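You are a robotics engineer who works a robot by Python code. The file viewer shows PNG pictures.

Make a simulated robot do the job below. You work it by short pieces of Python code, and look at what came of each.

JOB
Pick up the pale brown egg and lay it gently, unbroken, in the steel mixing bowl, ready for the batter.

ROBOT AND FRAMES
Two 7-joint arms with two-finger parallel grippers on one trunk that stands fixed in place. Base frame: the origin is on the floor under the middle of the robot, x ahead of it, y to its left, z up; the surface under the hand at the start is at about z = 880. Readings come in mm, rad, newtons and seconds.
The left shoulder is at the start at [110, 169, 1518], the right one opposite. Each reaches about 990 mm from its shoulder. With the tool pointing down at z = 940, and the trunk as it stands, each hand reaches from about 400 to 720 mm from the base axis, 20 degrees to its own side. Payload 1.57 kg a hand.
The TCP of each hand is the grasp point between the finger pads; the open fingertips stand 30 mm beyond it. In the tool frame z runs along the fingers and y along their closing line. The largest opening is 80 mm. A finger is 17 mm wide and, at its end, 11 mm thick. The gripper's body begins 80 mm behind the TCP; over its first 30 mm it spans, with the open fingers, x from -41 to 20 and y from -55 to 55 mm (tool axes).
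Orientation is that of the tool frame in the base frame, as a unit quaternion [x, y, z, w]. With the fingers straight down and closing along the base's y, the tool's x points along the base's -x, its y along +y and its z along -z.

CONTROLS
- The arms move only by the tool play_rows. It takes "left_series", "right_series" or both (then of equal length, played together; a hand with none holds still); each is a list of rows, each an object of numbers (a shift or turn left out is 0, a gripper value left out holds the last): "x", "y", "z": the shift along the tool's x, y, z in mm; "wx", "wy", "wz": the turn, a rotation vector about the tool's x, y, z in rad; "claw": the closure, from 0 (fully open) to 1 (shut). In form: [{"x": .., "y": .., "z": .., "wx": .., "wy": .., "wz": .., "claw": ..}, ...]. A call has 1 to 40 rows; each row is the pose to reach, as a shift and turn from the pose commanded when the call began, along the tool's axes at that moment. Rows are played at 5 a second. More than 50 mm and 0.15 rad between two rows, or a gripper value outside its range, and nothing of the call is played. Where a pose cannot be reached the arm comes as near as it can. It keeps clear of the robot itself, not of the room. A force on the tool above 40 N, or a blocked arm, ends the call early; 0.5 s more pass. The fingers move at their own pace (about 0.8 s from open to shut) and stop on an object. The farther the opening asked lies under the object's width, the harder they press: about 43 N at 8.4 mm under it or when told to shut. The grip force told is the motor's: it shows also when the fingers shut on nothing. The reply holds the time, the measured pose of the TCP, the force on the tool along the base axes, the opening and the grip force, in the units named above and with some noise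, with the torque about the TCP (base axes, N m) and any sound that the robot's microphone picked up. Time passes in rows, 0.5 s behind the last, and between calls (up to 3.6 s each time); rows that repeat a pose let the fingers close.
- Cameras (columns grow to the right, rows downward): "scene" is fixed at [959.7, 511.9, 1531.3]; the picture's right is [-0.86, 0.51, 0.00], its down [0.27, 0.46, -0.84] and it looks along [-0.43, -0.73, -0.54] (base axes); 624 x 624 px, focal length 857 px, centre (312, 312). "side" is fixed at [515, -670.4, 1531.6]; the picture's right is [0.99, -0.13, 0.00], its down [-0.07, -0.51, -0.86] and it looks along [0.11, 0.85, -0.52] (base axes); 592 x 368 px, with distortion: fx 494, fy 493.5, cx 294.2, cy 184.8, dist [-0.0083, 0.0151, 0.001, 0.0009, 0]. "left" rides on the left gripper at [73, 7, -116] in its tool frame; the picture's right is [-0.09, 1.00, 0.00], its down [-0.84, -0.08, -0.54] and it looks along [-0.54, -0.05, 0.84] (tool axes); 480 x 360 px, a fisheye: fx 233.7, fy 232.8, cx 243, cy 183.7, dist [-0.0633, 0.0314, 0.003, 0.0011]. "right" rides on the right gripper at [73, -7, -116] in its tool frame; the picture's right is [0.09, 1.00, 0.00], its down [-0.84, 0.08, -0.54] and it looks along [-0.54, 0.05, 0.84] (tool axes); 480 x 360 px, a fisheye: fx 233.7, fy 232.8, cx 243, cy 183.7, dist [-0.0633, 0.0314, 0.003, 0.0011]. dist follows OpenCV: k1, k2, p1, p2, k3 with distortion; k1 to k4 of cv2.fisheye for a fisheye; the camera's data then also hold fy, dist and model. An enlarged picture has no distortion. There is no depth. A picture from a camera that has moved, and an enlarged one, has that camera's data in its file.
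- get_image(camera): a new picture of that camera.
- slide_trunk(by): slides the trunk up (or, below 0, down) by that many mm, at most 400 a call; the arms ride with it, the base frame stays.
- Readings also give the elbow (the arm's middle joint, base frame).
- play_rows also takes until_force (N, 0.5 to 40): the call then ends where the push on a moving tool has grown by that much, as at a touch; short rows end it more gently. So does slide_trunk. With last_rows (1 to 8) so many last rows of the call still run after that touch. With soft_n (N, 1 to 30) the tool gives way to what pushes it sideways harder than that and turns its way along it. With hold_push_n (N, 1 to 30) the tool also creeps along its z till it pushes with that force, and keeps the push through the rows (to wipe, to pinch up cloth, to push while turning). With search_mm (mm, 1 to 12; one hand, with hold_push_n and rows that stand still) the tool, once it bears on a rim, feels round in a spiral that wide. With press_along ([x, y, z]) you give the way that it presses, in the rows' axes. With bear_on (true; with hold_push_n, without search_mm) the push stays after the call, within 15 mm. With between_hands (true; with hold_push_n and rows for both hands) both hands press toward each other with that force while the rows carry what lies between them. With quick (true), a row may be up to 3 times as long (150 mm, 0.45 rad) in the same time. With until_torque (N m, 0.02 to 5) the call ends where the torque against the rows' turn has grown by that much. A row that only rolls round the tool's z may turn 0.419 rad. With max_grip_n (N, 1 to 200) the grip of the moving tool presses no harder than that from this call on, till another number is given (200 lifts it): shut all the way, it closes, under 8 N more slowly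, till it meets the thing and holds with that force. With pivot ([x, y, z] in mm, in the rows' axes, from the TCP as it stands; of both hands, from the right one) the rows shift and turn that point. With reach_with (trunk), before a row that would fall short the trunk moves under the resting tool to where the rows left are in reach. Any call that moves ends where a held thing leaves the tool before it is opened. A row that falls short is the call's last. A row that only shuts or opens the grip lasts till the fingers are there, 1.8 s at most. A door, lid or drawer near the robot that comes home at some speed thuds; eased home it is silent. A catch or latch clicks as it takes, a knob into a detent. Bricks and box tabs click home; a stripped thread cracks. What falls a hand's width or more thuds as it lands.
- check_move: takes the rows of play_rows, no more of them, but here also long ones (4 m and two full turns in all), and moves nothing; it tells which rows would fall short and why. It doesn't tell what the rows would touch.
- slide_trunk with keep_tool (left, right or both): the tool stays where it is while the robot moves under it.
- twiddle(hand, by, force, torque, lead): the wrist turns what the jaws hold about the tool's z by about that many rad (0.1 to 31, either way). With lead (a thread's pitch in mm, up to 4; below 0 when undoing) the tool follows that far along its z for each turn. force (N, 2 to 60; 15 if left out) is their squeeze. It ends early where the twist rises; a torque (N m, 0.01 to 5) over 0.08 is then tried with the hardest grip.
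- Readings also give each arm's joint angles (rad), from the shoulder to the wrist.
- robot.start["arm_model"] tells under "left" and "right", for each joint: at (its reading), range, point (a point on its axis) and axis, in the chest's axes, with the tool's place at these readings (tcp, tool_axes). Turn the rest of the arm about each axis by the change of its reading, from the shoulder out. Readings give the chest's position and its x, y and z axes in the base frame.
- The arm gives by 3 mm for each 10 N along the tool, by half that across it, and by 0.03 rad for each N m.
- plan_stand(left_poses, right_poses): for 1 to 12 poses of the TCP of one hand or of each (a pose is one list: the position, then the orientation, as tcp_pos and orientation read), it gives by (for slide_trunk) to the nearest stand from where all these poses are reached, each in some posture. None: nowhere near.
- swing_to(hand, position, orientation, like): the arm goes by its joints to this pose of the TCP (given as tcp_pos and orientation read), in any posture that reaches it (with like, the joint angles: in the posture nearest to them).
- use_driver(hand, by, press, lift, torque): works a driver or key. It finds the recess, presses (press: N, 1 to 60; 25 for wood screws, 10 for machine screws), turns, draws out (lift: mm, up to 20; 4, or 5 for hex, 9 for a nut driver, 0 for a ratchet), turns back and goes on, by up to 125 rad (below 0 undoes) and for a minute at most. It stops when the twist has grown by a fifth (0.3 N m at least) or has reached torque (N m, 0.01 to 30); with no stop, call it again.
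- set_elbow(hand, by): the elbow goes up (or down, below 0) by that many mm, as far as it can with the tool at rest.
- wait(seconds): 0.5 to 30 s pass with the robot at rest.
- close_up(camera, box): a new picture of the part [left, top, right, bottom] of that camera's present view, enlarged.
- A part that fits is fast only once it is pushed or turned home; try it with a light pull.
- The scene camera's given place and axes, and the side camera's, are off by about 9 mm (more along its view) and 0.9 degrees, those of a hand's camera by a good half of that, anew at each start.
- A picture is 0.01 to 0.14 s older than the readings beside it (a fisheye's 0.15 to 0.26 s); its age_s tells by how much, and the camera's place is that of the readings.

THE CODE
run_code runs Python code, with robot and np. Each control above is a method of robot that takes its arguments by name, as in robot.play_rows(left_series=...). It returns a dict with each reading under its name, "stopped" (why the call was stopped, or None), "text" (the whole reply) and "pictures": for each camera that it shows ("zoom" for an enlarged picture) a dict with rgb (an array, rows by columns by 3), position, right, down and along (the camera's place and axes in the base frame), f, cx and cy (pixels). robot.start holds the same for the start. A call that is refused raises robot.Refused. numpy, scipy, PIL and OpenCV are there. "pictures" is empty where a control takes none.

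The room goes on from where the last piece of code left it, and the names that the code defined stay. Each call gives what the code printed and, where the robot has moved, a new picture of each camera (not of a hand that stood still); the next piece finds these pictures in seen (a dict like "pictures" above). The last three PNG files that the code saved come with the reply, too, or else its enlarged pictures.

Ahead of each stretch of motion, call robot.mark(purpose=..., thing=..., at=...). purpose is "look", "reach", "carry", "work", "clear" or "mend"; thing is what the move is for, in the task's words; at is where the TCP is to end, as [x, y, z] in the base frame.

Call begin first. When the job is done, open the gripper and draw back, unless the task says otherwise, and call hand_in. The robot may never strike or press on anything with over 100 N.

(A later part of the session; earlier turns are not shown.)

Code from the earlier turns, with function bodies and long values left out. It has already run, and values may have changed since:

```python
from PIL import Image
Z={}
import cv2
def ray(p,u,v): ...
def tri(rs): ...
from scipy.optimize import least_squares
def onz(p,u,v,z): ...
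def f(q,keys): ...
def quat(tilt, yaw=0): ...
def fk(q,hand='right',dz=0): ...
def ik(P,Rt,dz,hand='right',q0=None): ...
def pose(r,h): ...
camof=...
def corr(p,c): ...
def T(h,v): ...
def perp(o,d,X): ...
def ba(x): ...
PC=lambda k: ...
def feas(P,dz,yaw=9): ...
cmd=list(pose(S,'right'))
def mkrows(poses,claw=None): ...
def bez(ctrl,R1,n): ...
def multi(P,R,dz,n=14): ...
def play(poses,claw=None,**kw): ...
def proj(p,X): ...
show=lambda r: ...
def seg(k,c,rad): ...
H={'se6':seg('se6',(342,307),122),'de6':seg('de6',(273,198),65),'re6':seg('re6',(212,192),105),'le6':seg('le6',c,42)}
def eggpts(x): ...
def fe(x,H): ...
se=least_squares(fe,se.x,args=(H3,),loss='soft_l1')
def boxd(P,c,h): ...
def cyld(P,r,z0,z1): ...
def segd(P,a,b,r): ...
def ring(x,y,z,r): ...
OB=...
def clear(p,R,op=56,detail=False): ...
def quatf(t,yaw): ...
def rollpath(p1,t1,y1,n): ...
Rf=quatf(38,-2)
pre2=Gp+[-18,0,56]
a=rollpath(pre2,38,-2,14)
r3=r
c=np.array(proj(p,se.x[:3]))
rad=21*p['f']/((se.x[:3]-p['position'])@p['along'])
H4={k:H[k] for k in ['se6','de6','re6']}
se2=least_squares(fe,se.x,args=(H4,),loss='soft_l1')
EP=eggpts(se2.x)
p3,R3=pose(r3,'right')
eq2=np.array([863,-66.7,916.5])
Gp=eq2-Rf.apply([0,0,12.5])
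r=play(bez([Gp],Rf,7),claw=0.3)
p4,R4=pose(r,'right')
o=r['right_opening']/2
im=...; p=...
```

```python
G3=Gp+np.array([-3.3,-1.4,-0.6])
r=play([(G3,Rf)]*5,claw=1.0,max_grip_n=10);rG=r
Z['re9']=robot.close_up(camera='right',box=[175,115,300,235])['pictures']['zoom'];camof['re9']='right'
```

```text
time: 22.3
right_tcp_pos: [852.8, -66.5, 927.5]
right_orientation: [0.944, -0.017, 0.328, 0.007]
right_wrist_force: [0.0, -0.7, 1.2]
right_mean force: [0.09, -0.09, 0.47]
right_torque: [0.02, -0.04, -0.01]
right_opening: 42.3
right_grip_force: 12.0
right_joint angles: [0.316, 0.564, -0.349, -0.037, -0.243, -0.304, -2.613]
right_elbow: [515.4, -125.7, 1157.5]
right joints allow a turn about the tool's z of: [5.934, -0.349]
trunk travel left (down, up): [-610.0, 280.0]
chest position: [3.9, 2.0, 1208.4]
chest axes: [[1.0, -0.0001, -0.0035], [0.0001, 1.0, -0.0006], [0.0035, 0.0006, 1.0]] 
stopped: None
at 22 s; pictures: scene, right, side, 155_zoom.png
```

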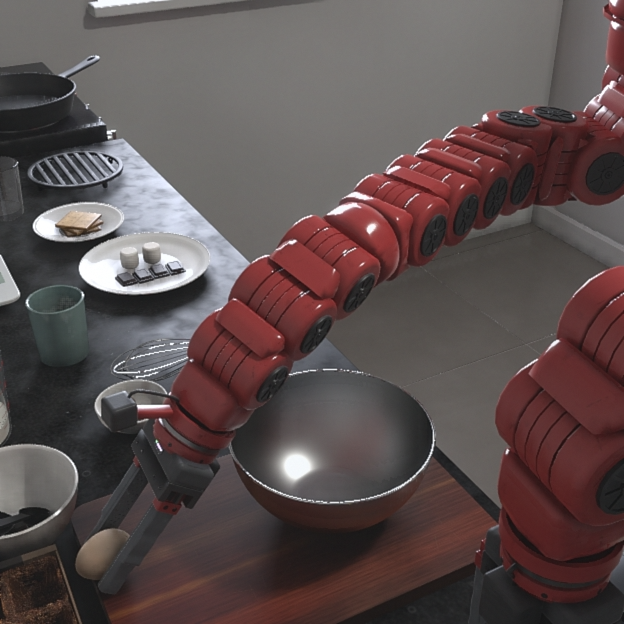

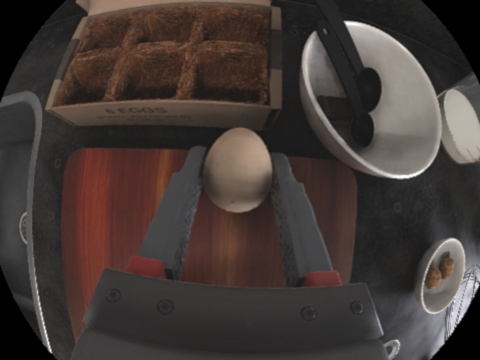

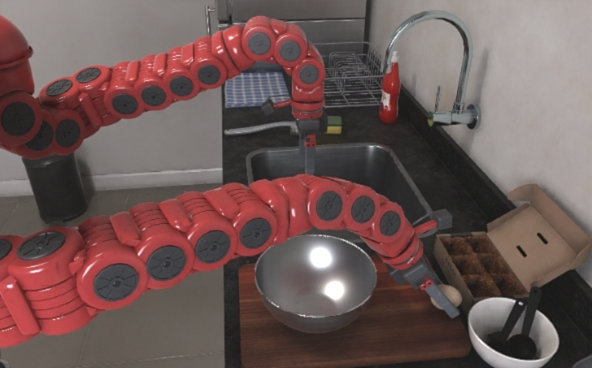

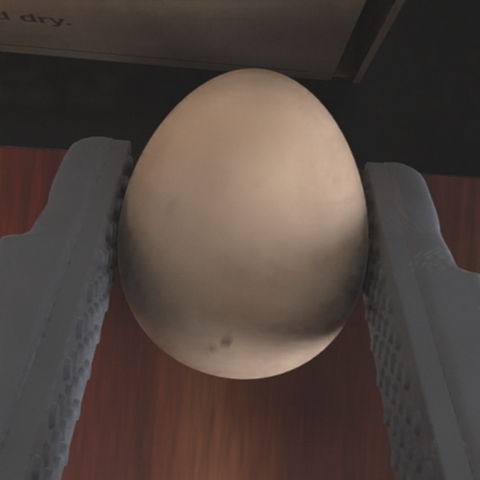

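```python
robot.mark(purpose='carry',thing='pale brown egg',at=[628,-50,930])
r=play(bez([G3+[-1,0,7]],Rf,4))
Z['re10']=robot.close_up(camera='right',box=[175,115,300,235])['pictures']['zoom'];camof['re10']='right'
Z['se10']=robot.close_up(camera='scene',box=[40,495,160,615])['pictures']['zoom'];camof['se10']='scene'
```

```text
time: 23.4
right_tcp_pos: [852.0, -66.2, 934.2]
right_orientation: [0.945, -0.017, 0.327, 0.007]
right_wrist_force: [-0.3, 0.6, -0.1]
right_torque: [0.02, 0.01, -0.02]
right_opening: 42.0
right_grip_force: 11.1
right_joint angles: [0.332, 0.569, -0.361, -0.037, -0.23, -0.307, -2.611]
right_elbow: [512.7, -126.7, 1163.7]
right joints allow a turn about the tool's z of: [6.109, -0.349]
trunk travel left (down, up): [-610.0, 280.0]
chest position: [4.1, 2.0, 1208.4]
chest axes: [[1.0, 0.0001, -0.0037], [-0.0001, 1.0, -0.0006], [0.0037, 0.0006, 1.0]] 
stopped: None
at 23 s; pictures: scene, right, side, 158_zoom.png, 159_zoom.png
```

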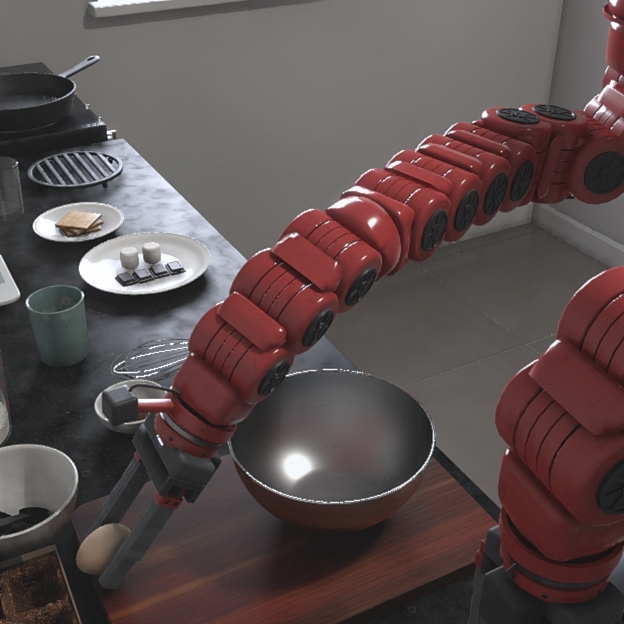

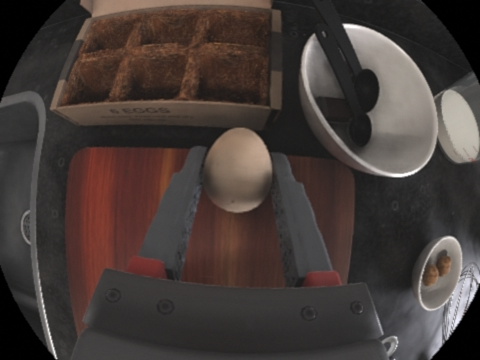

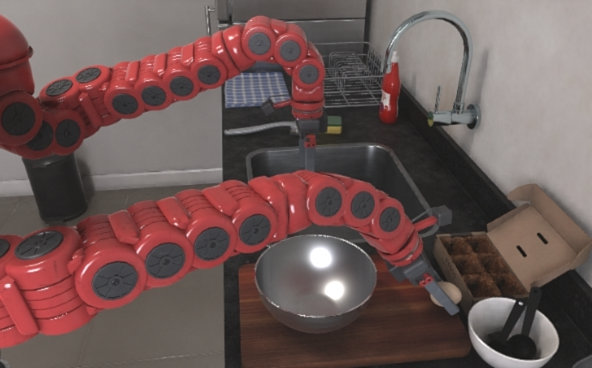

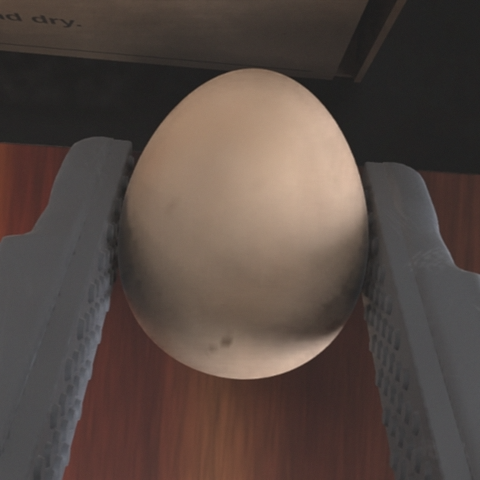

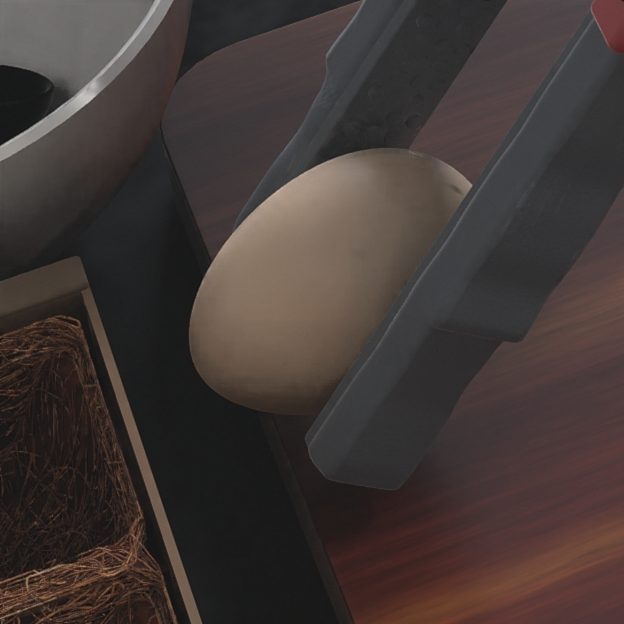

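```python
save=list(cmd)
eggT=Rf.inv().apply(eggpts(se2.x)[::7]-np.array(rG['right_tcp_pos']))
def carry(up,t,yaw,n=16):
    R=quatf(t,yaw);end=np.array([636,-50,918.5])-R.apply([0,0,14])
    cmd[:]=[save[0]+[0,0,up],save[1]]
    z0=cmd[0][2]
    ps=bez([[700,-56,max(z0-20,1055)],[end[0],end[1],1065],end+[0,0,18]],R,n)+[(end-[0,0,5],R)]
    cmd[:]=save
    return ps
for up in (115,140,165,190):
  for t,yaw in ((28,0),(28,10),(20,10)):
    ps=carry(up,t,yaw)
    ce=min(np.linalg.norm((p+R.apply(eggT))[:,None]-OB['bowl'][None,:240],axis=2).min() for p,R in ps)
    print(up,t,yaw,min(clear(p,R,42)['bowl'][1] for p,R in ps),round(ce),robot.check_move(right_series=mkrows([(p-[0,0,up],R) for p,R in ps]))['text'])
Z['re11']=robot.close_up(camera='right',box=[175,115,300,235])['pictures']['zoom']
```

```text
115 28 0 17 31 every row is in reach
115 28 10 17 31 every row is in reach
115 20 10 17 30 every row is in reach
140 28 0 17 36 every row is in reach
140 28 10 17 36 every row is in reach
140 20 10 17 35 every row is in reach
165 28 0 17 47 every row is in reach
165 28 10 17 47 every row is in reach
165 20 10 17 46 every row is in reach
190 28 0 17 53 every row is in reach
190 28 10 17 53 every row is in reach
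190 20 10 17 53 every row is in reach
at 23 s; pictures: scene, side, 173_zoom.png
```

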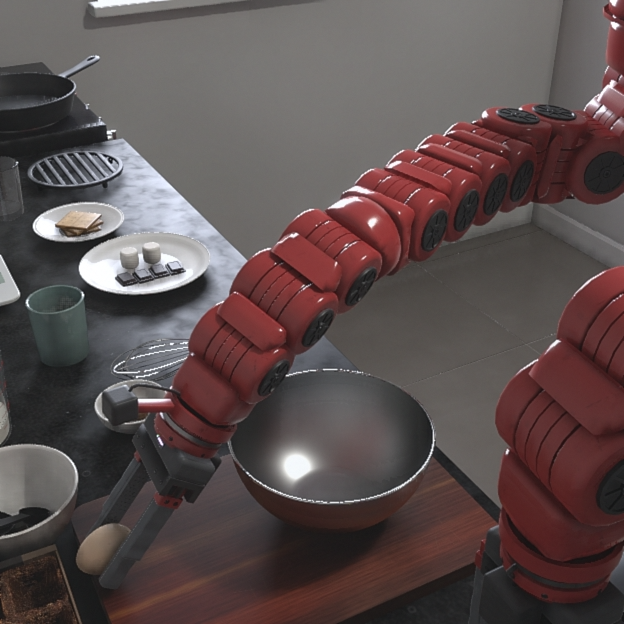

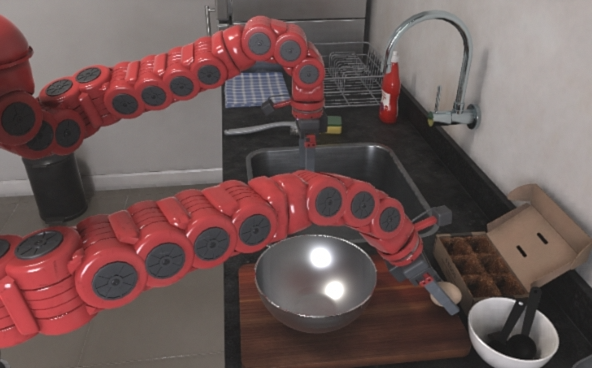

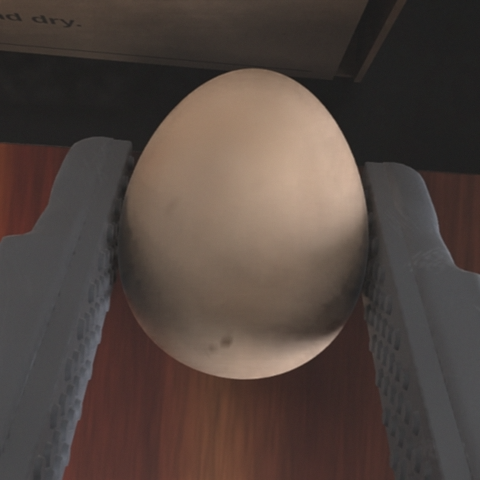

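```python
r=robot.slide_trunk(by=145,until_force=15);show(r);r5=r
if r['stopped'] is None: cmd[0]=cmd[0]+[0,0,145]
else: cmd[:]=list(pose(r,'right'))
print(cmd[0])
Z['re12']=robot.close_up(camera='right',box=[175,115,300,235])['pictures']['zoom']
```

```text
time: 32.9
right_tcp_pos: [851.4, -67.2, 1078.4]
right_orientation: [0.945, -0.017, 0.327, 0.007]
right_wrist_force: [-0.5, -0.5, 0.0]
right_torque: [-0.02, 0.01, 0.0]
right_opening: 42.0
right_grip_force: 11.7
right_joint angles: [0.344, 0.562, -0.367, -0.028, -0.243, -0.314, -2.613]
right_elbow: [512.1, -126.9, 1304.2]
trunk travel left (down, up): [-755.0, 135.0]
chest position: [4.6, 1.3, 1356.2]
chest axes: [[1.0, 0.0, -0.0036], [0.0, 1.0, -0.0005], [0.0036, 0.0005, 1.0]] 
stopped: None
[ 851.009  -67.831 1077.75 ]
at 33 s; pictures: scene, right, left, side, 176_zoom.png
```

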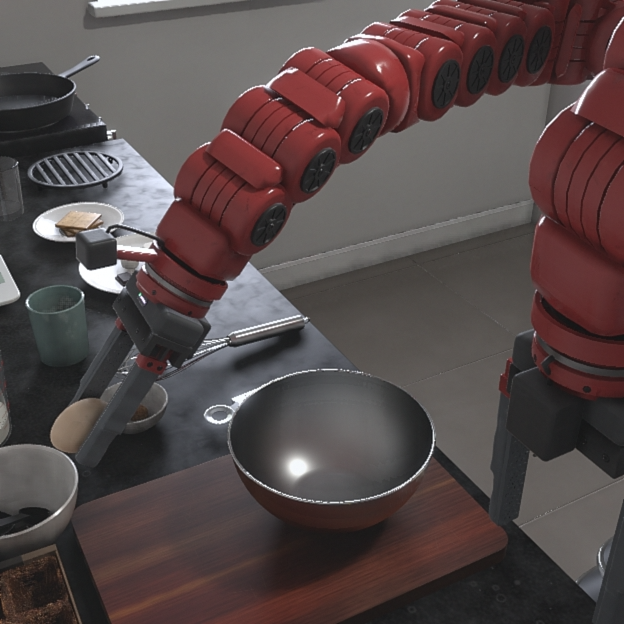

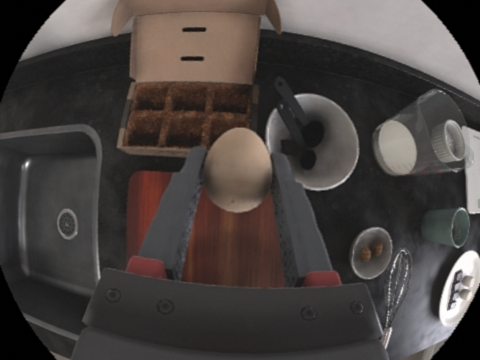

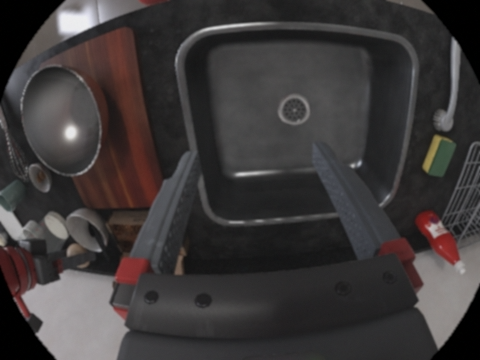

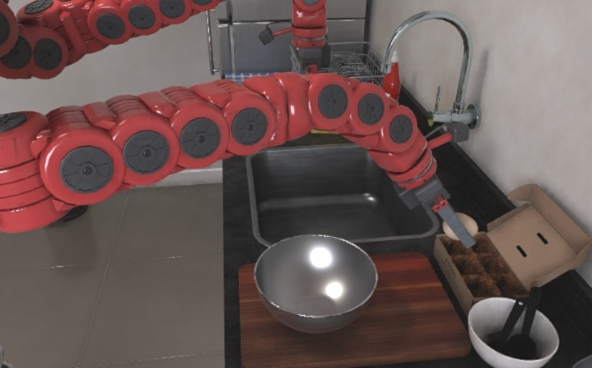

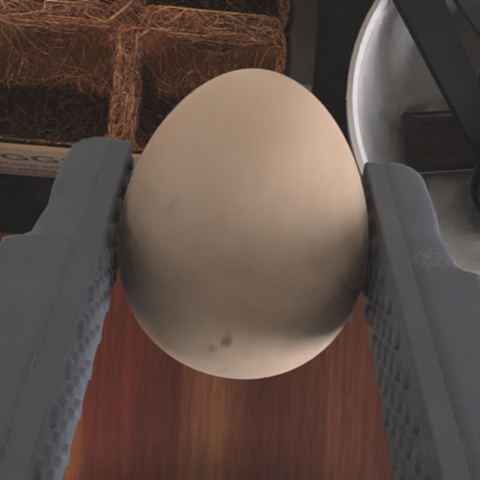

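```python
Rp=quatf(27,3);end=np.array([632,-50.5,920])-Rp.apply([0,0,14])
ps=bez([[700,-56,1065],[end[0],end[1],1062],end+[0,0,18]],Rp,18)
ck=robot.check_move(right_series=mkrows(ps+[(end-[0,0,6],Rp)]))['text'];print(ck,end,clear(end-[0,0,3],Rp,54))
if ck.startswith('every'):
    robot.mark(purpose='carry',thing='pale brown egg',at=list(map(float,end)))
    r=play(ps);r6=r
    Z['se13']=robot.close_up(camera='scene',box=[220,330,460,570])['pictures']['zoom'];camof['se13']='scene'
    Z['re13']=robot.close_up(camera='right',box=[160,100,320,260])['pictures']['zoom'];camof['re13']='right'
```

```text
every row is in reach [625.653 -50.833 932.474] {'bowl': ('fing', 14), 'white': ('fing', 224), 'carton': ('fing', 253), 'tip': 3.9}
time: 39.6
right_tcp_pos: [625.6, -50.5, 951.9]
right_orientation: [0.972, 0.026, 0.234, -0.007]
right_wrist_force: [0.8, 0.2, -1.2]
right_torque: [-0.01, 0.01, -0.02]
right_opening: 42.0
right_grip_force: 11.7
right_joint angles: [-0.55, 0.131, 0.501, 0.473, 0.801, -0.588, -2.456]
right_elbow: [371.6, -187.9, 1117.2]
right joints allow a turn about the tool's z of: [6.283, -0.524]
trunk travel left (down, up): [-755.0, 135.0]
chest position: [4.5, 0.9, 1354.3]
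chest axes: [[1.0, 0.0, -0.0031], [0.0, 1.0, -0.0005], [0.0031, 0.0005, 1.0]] 
stopped: None
at 40 s; pictures: scene, right, side, 180_zoom.png, 181_zoom.png
```

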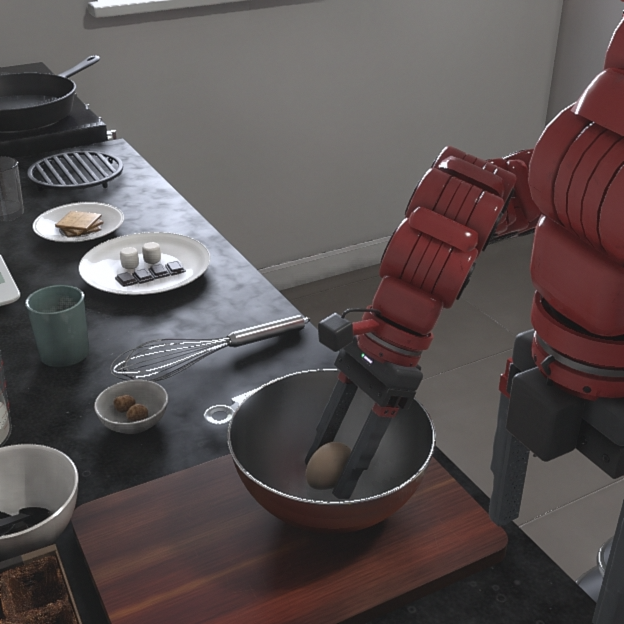

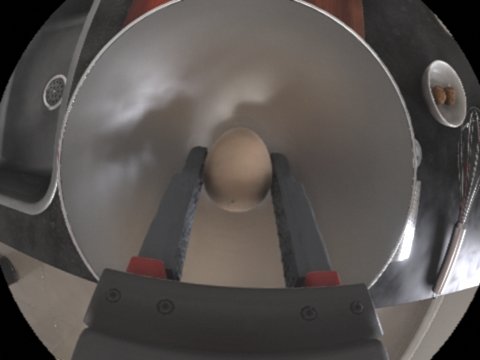

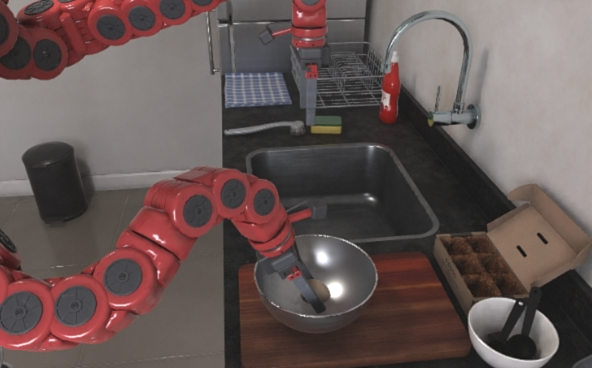

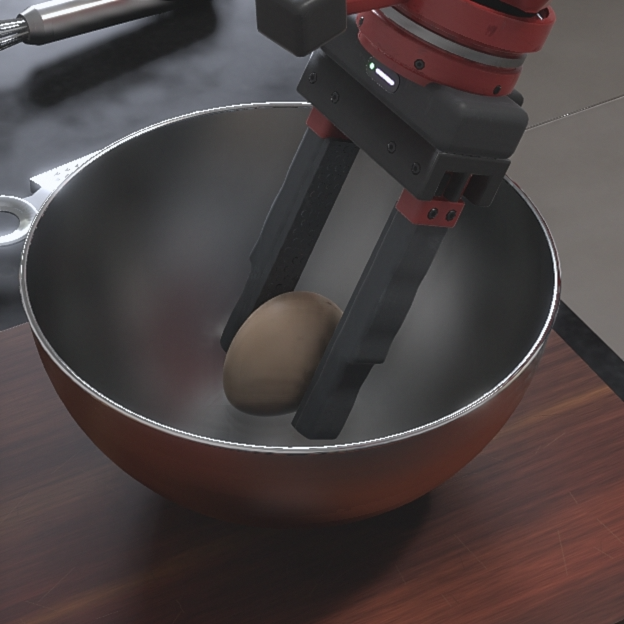

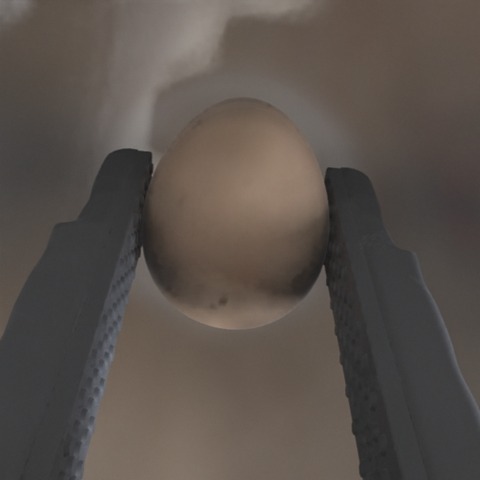

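```python
p0=cmd[0].copy()
dzs=np.cumsum([3,3,2.5,2]+[1.3]*11)
r=play([(p0-[0,0,d],Rp) for d in dzs],until_force=2.0);r7=r
Z['re14']=robot.close_up(camera='right',box=[160,100,320,260])['pictures']['zoom']
Z['de14']=robot.close_up(camera='side',box=[250,245,385,340])['pictures']['zoom']
```

```text
time: 42.3
right_tcp_pos: [624.8, -50.1, 935.3]
right_orientation: [0.972, 0.025, 0.235, -0.006]
right_wrist_force: [-0.2, 0.0, 1.3]
right_torque: [0.02, 0.01, 0.01]
right_opening: 42.0
right_grip_force: 10.6
right_joint angles: [-0.583, 0.12, 0.501, 0.461, 0.775, -0.569, -2.457]
right_elbow: [370.2, -188.4, 1111.1]
right joints allow a turn about the tool's z of: [6.283, -0.524]
trunk travel left (down, up): [-754.0, 136.0]
chest position: [4.5, 0.9, 1354.2]
chest axes: [[1.0, 0.0, -0.0031], [0.0, 1.0, -0.0005], [0.0031, 0.0005, 1.0]]
stopped in row 11 (right hand): the force on the tool changed by as much as was asked; the commanded pose now lies on the row's line, as far along as the tool got 
stopped: stopped in row 11 (right hand): the force on the tool changed by as much as was asked; the commanded pose now lies on the row's line, as far along as the tool got
at 42 s; pictures: scene, right, side, 184_zoom.png, 185_zoom.png
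```

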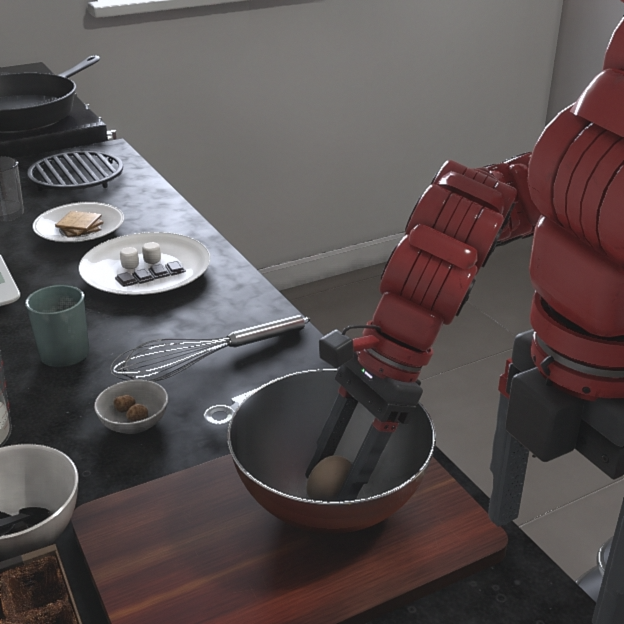

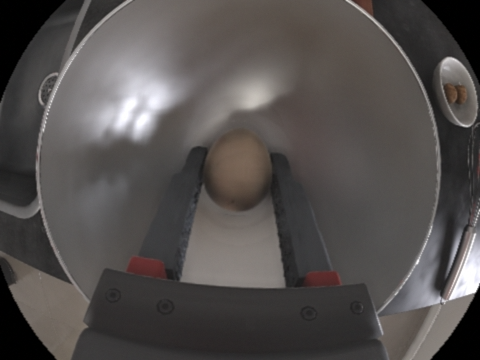

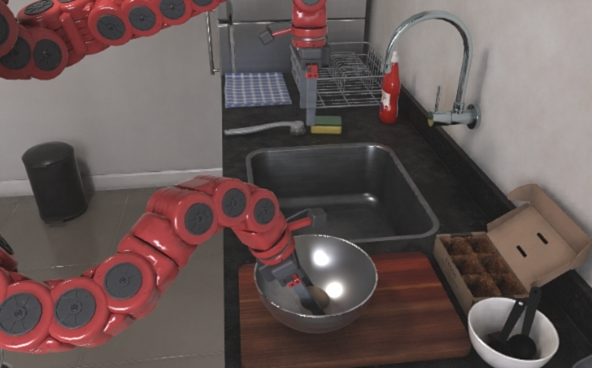

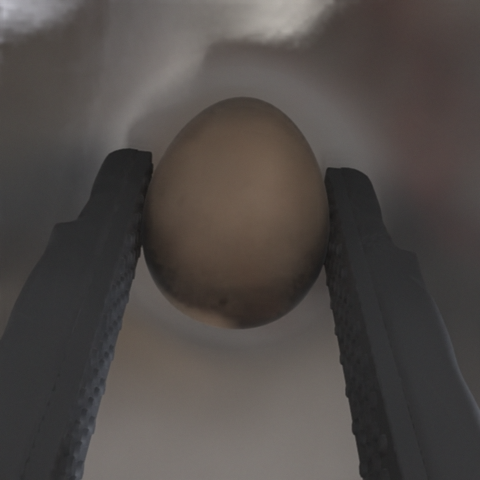

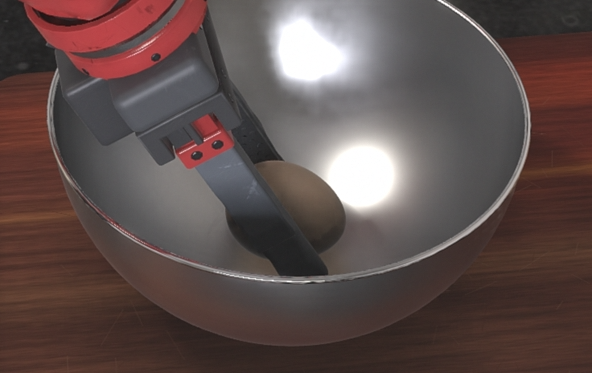

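```python
out=np.array([650,-110,1120.])
robot.mark(purpose='clear',thing='pale brown egg',at=list(out))
r=play([(cmd[0],cmd[1])]*3,claw=[0.42,0.36,0.3])
psx=bez([cmd[0]+[0,0,90],[645,-60,1090],out],quatf(14,3),12)
print(min(clear(p,R,80)['bowl'][1] for p,R in psx[3:]),robot.check_move(right_series=mkrows(psx))['text'])
Z['re15']=robot.close_up(camera='right',box=[160,100,320,260])['pictures']['zoom']
```

```text
time: 43.7
right_tcp_pos: [625.3, -50.4, 935.8]
right_orientation: [0.972, 0.026, 0.235, -0.006]
right_wrist_force: [0.4, 0.1, -0.3]
right_mean force: [0.1, -0.28, 0.33]
right_torque: [0.01, 0.02, -0.03]
right_opening: 56.3
right_grip_force: 0.0
right_joint angles: [-0.585, 0.122, 0.501, 0.461, 0.775, -0.571, -2.461]
right_elbow: [371.6, -184.4, 1109.9]
right joints allow a turn about the tool's z of: [6.283, -0.524]
trunk travel left (down, up): [-754.0, 136.0]
chest position: [4.4, 1.0, 1354.3]
chest axes: [[1.0, 0.0, -0.003], [0.0, 1.0, -0.0006], [0.003, 0.0006, 1.0]] 
stopped: None
42 right hand would fall short: row 7, 8, 9, 10, 11, 12 (row 7: joint 3, 6 at its end (1 is at the shoulder); short by 6.0 mm and 0.017 rad; the last pose is in reach with the trunk moved by 100.0 mm; with reach_with the robot looks for a place from which the rows are in reach)
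at 44 s; pictures: scene, right, side, 189_zoom.png
```

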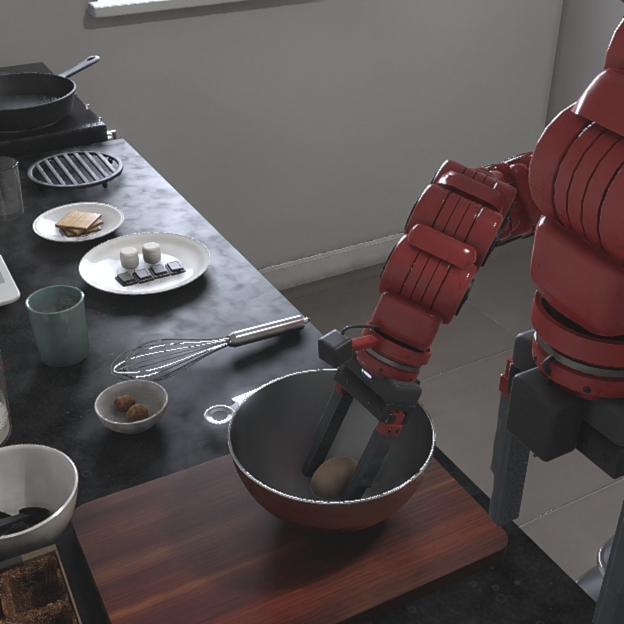

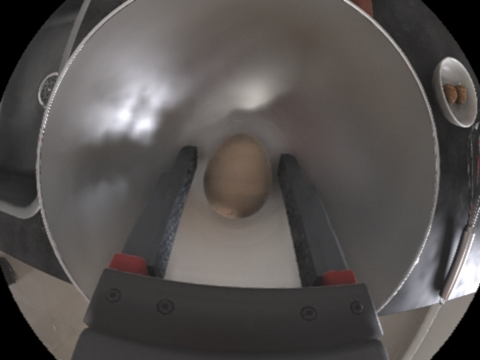

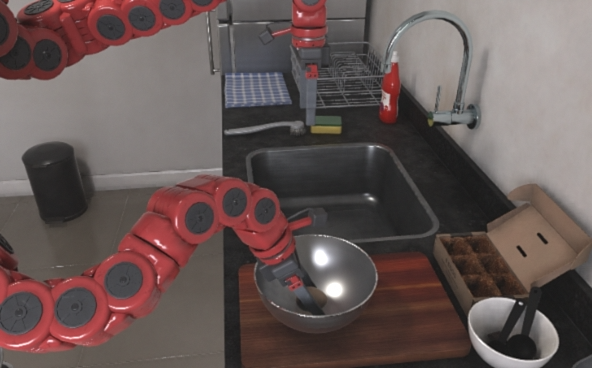

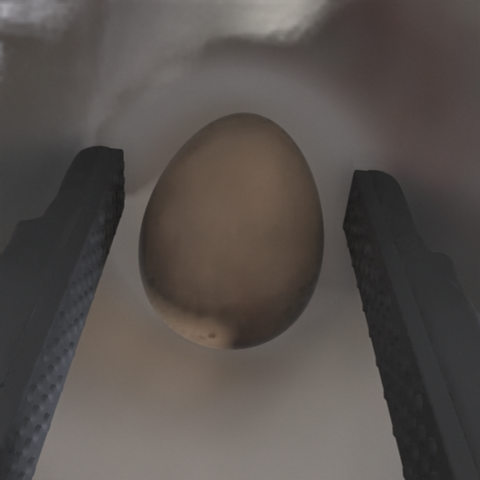

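```python
psx=bez([cmd[0]+[0,0,65]],cmd[1],7)
ck=robot.check_move(right_series=mkrows(psx))['text'];print(ck)
robot.mark(purpose='clear',thing='pale brown egg',at=[625,-50,1110])
if ck.startswith('every'):
    r=play(psx,claw=[.3,.3,.25,.15,0,0,0])
    if r['stopped'] is None:
        r=robot.slide_trunk(by=110);show(r)
Z['a']=robot.close_up(camera='scene',box=[212,330,452,570])['pictures']['zoom']
Z['b']=robot.close_up(camera='right',box=[200,125,280,205])['pictures']['zoom']
Z['c']=robot.close_up(camera='side',box=[230,220,400,350])['pictures']['zoom']
```

```text
every row is in reach
time: 46.3
right_tcp_pos: [627.0, -51.7, 999.1]
right_orientation: [0.972, 0.026, 0.234, -0.005]
right_wrist_force: [0.9, 0.1, 1.0]
right_torque: [-0.02, 0.02, -0.01]
right_opening: 79.8
right_grip_force: 0.1
right_joint angles: [-0.504, 0.168, 0.515, 0.494, 0.892, -0.635, -2.438]
right_elbow: [390.3, -191.2, 1147.2]
right joints allow a turn about the tool's z of: [5.585, -0.524]
trunk travel left (down, up): [-754.0, 136.0]
chest position: [4.5, 1.0, 1354.2]
chest axes: [[1.0, 0.0, -0.0031], [0.0, 1.0, -0.0006], [0.0031, 0.0006, 1.0]] 
stopped: None
time: 48.3
right_tcp_pos: [626.3, -52.0, 1108.1]
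right_orientation: [0.972, 0.027, 0.235, -0.007]
right_wrist_force: [0.5, -0.2, 0.0]
right_torque: [0.02, 0.04, -0.03]
right_opening: 79.8
right_grip_force: 0.1
right_joint angles: [-0.504, 0.168, 0.515, 0.494, 0.89, -0.634, -2.438]
right_elbow: [384.9, -190.4, 1260.6]
trunk travel left (down, up): [-864.0, 26.0]
chest position: [4.1, 0.3, 1464.5]
chest axes: [[1.0, 0.0, -0.0028], [0.0, 1.0, -0.0006], [0.0028, 0.0006, 1.0]] 
stopped: None
at 48 s; pictures: scene, right, left, side, 194_zoom.png, 195_zoom.png, 196_zoom.png
```

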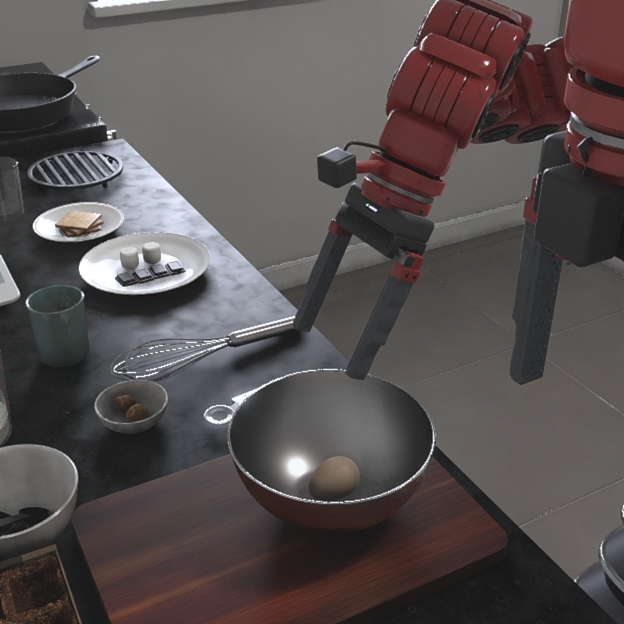

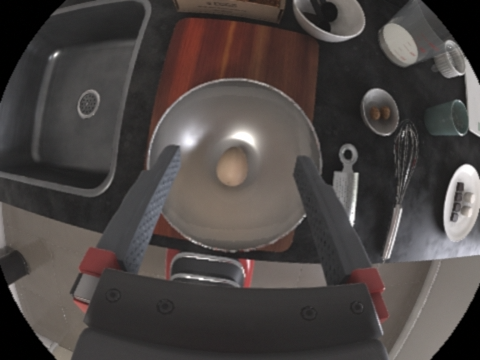

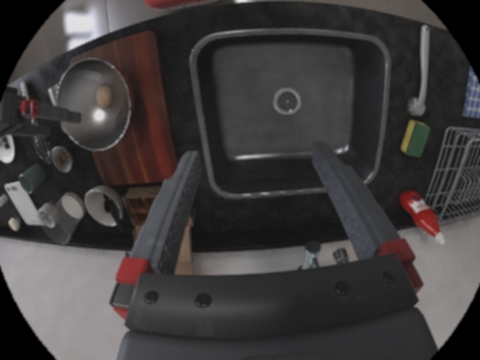

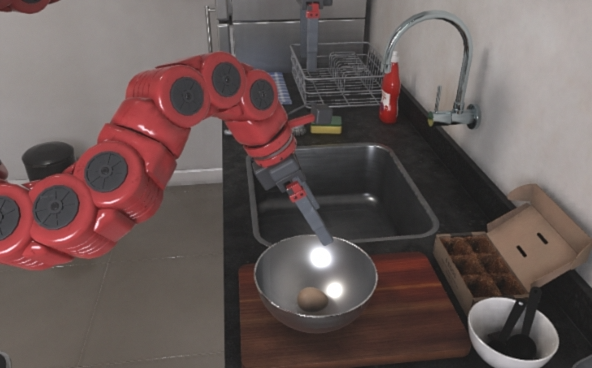

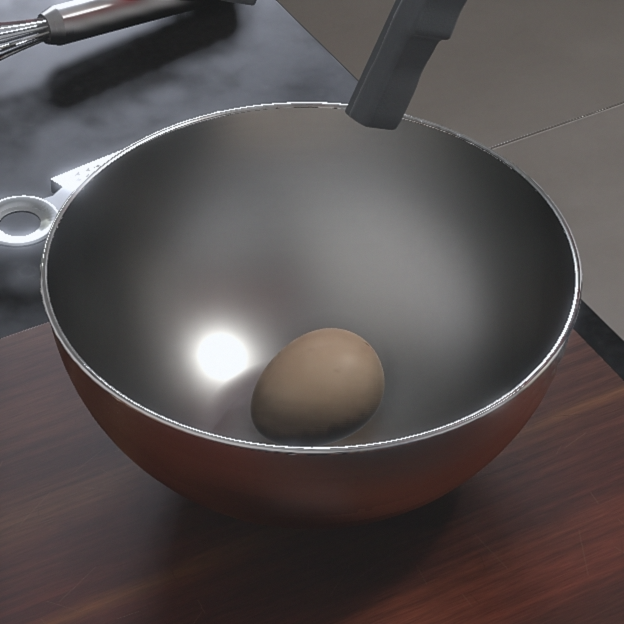

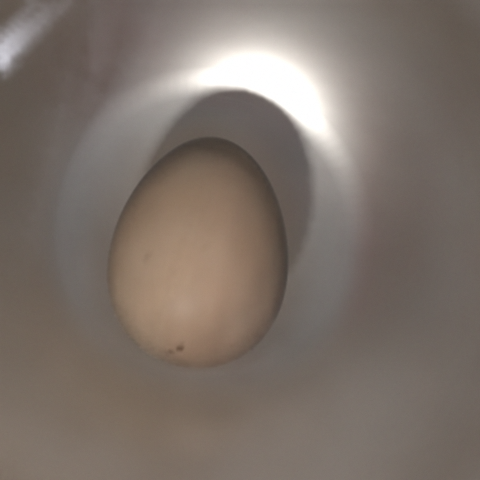

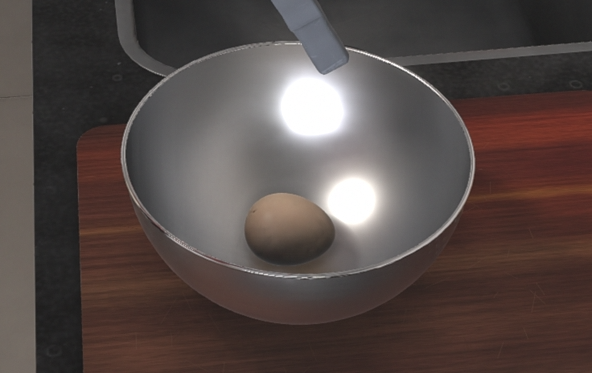

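Request:
hand_in()

```text
Handed in.
```

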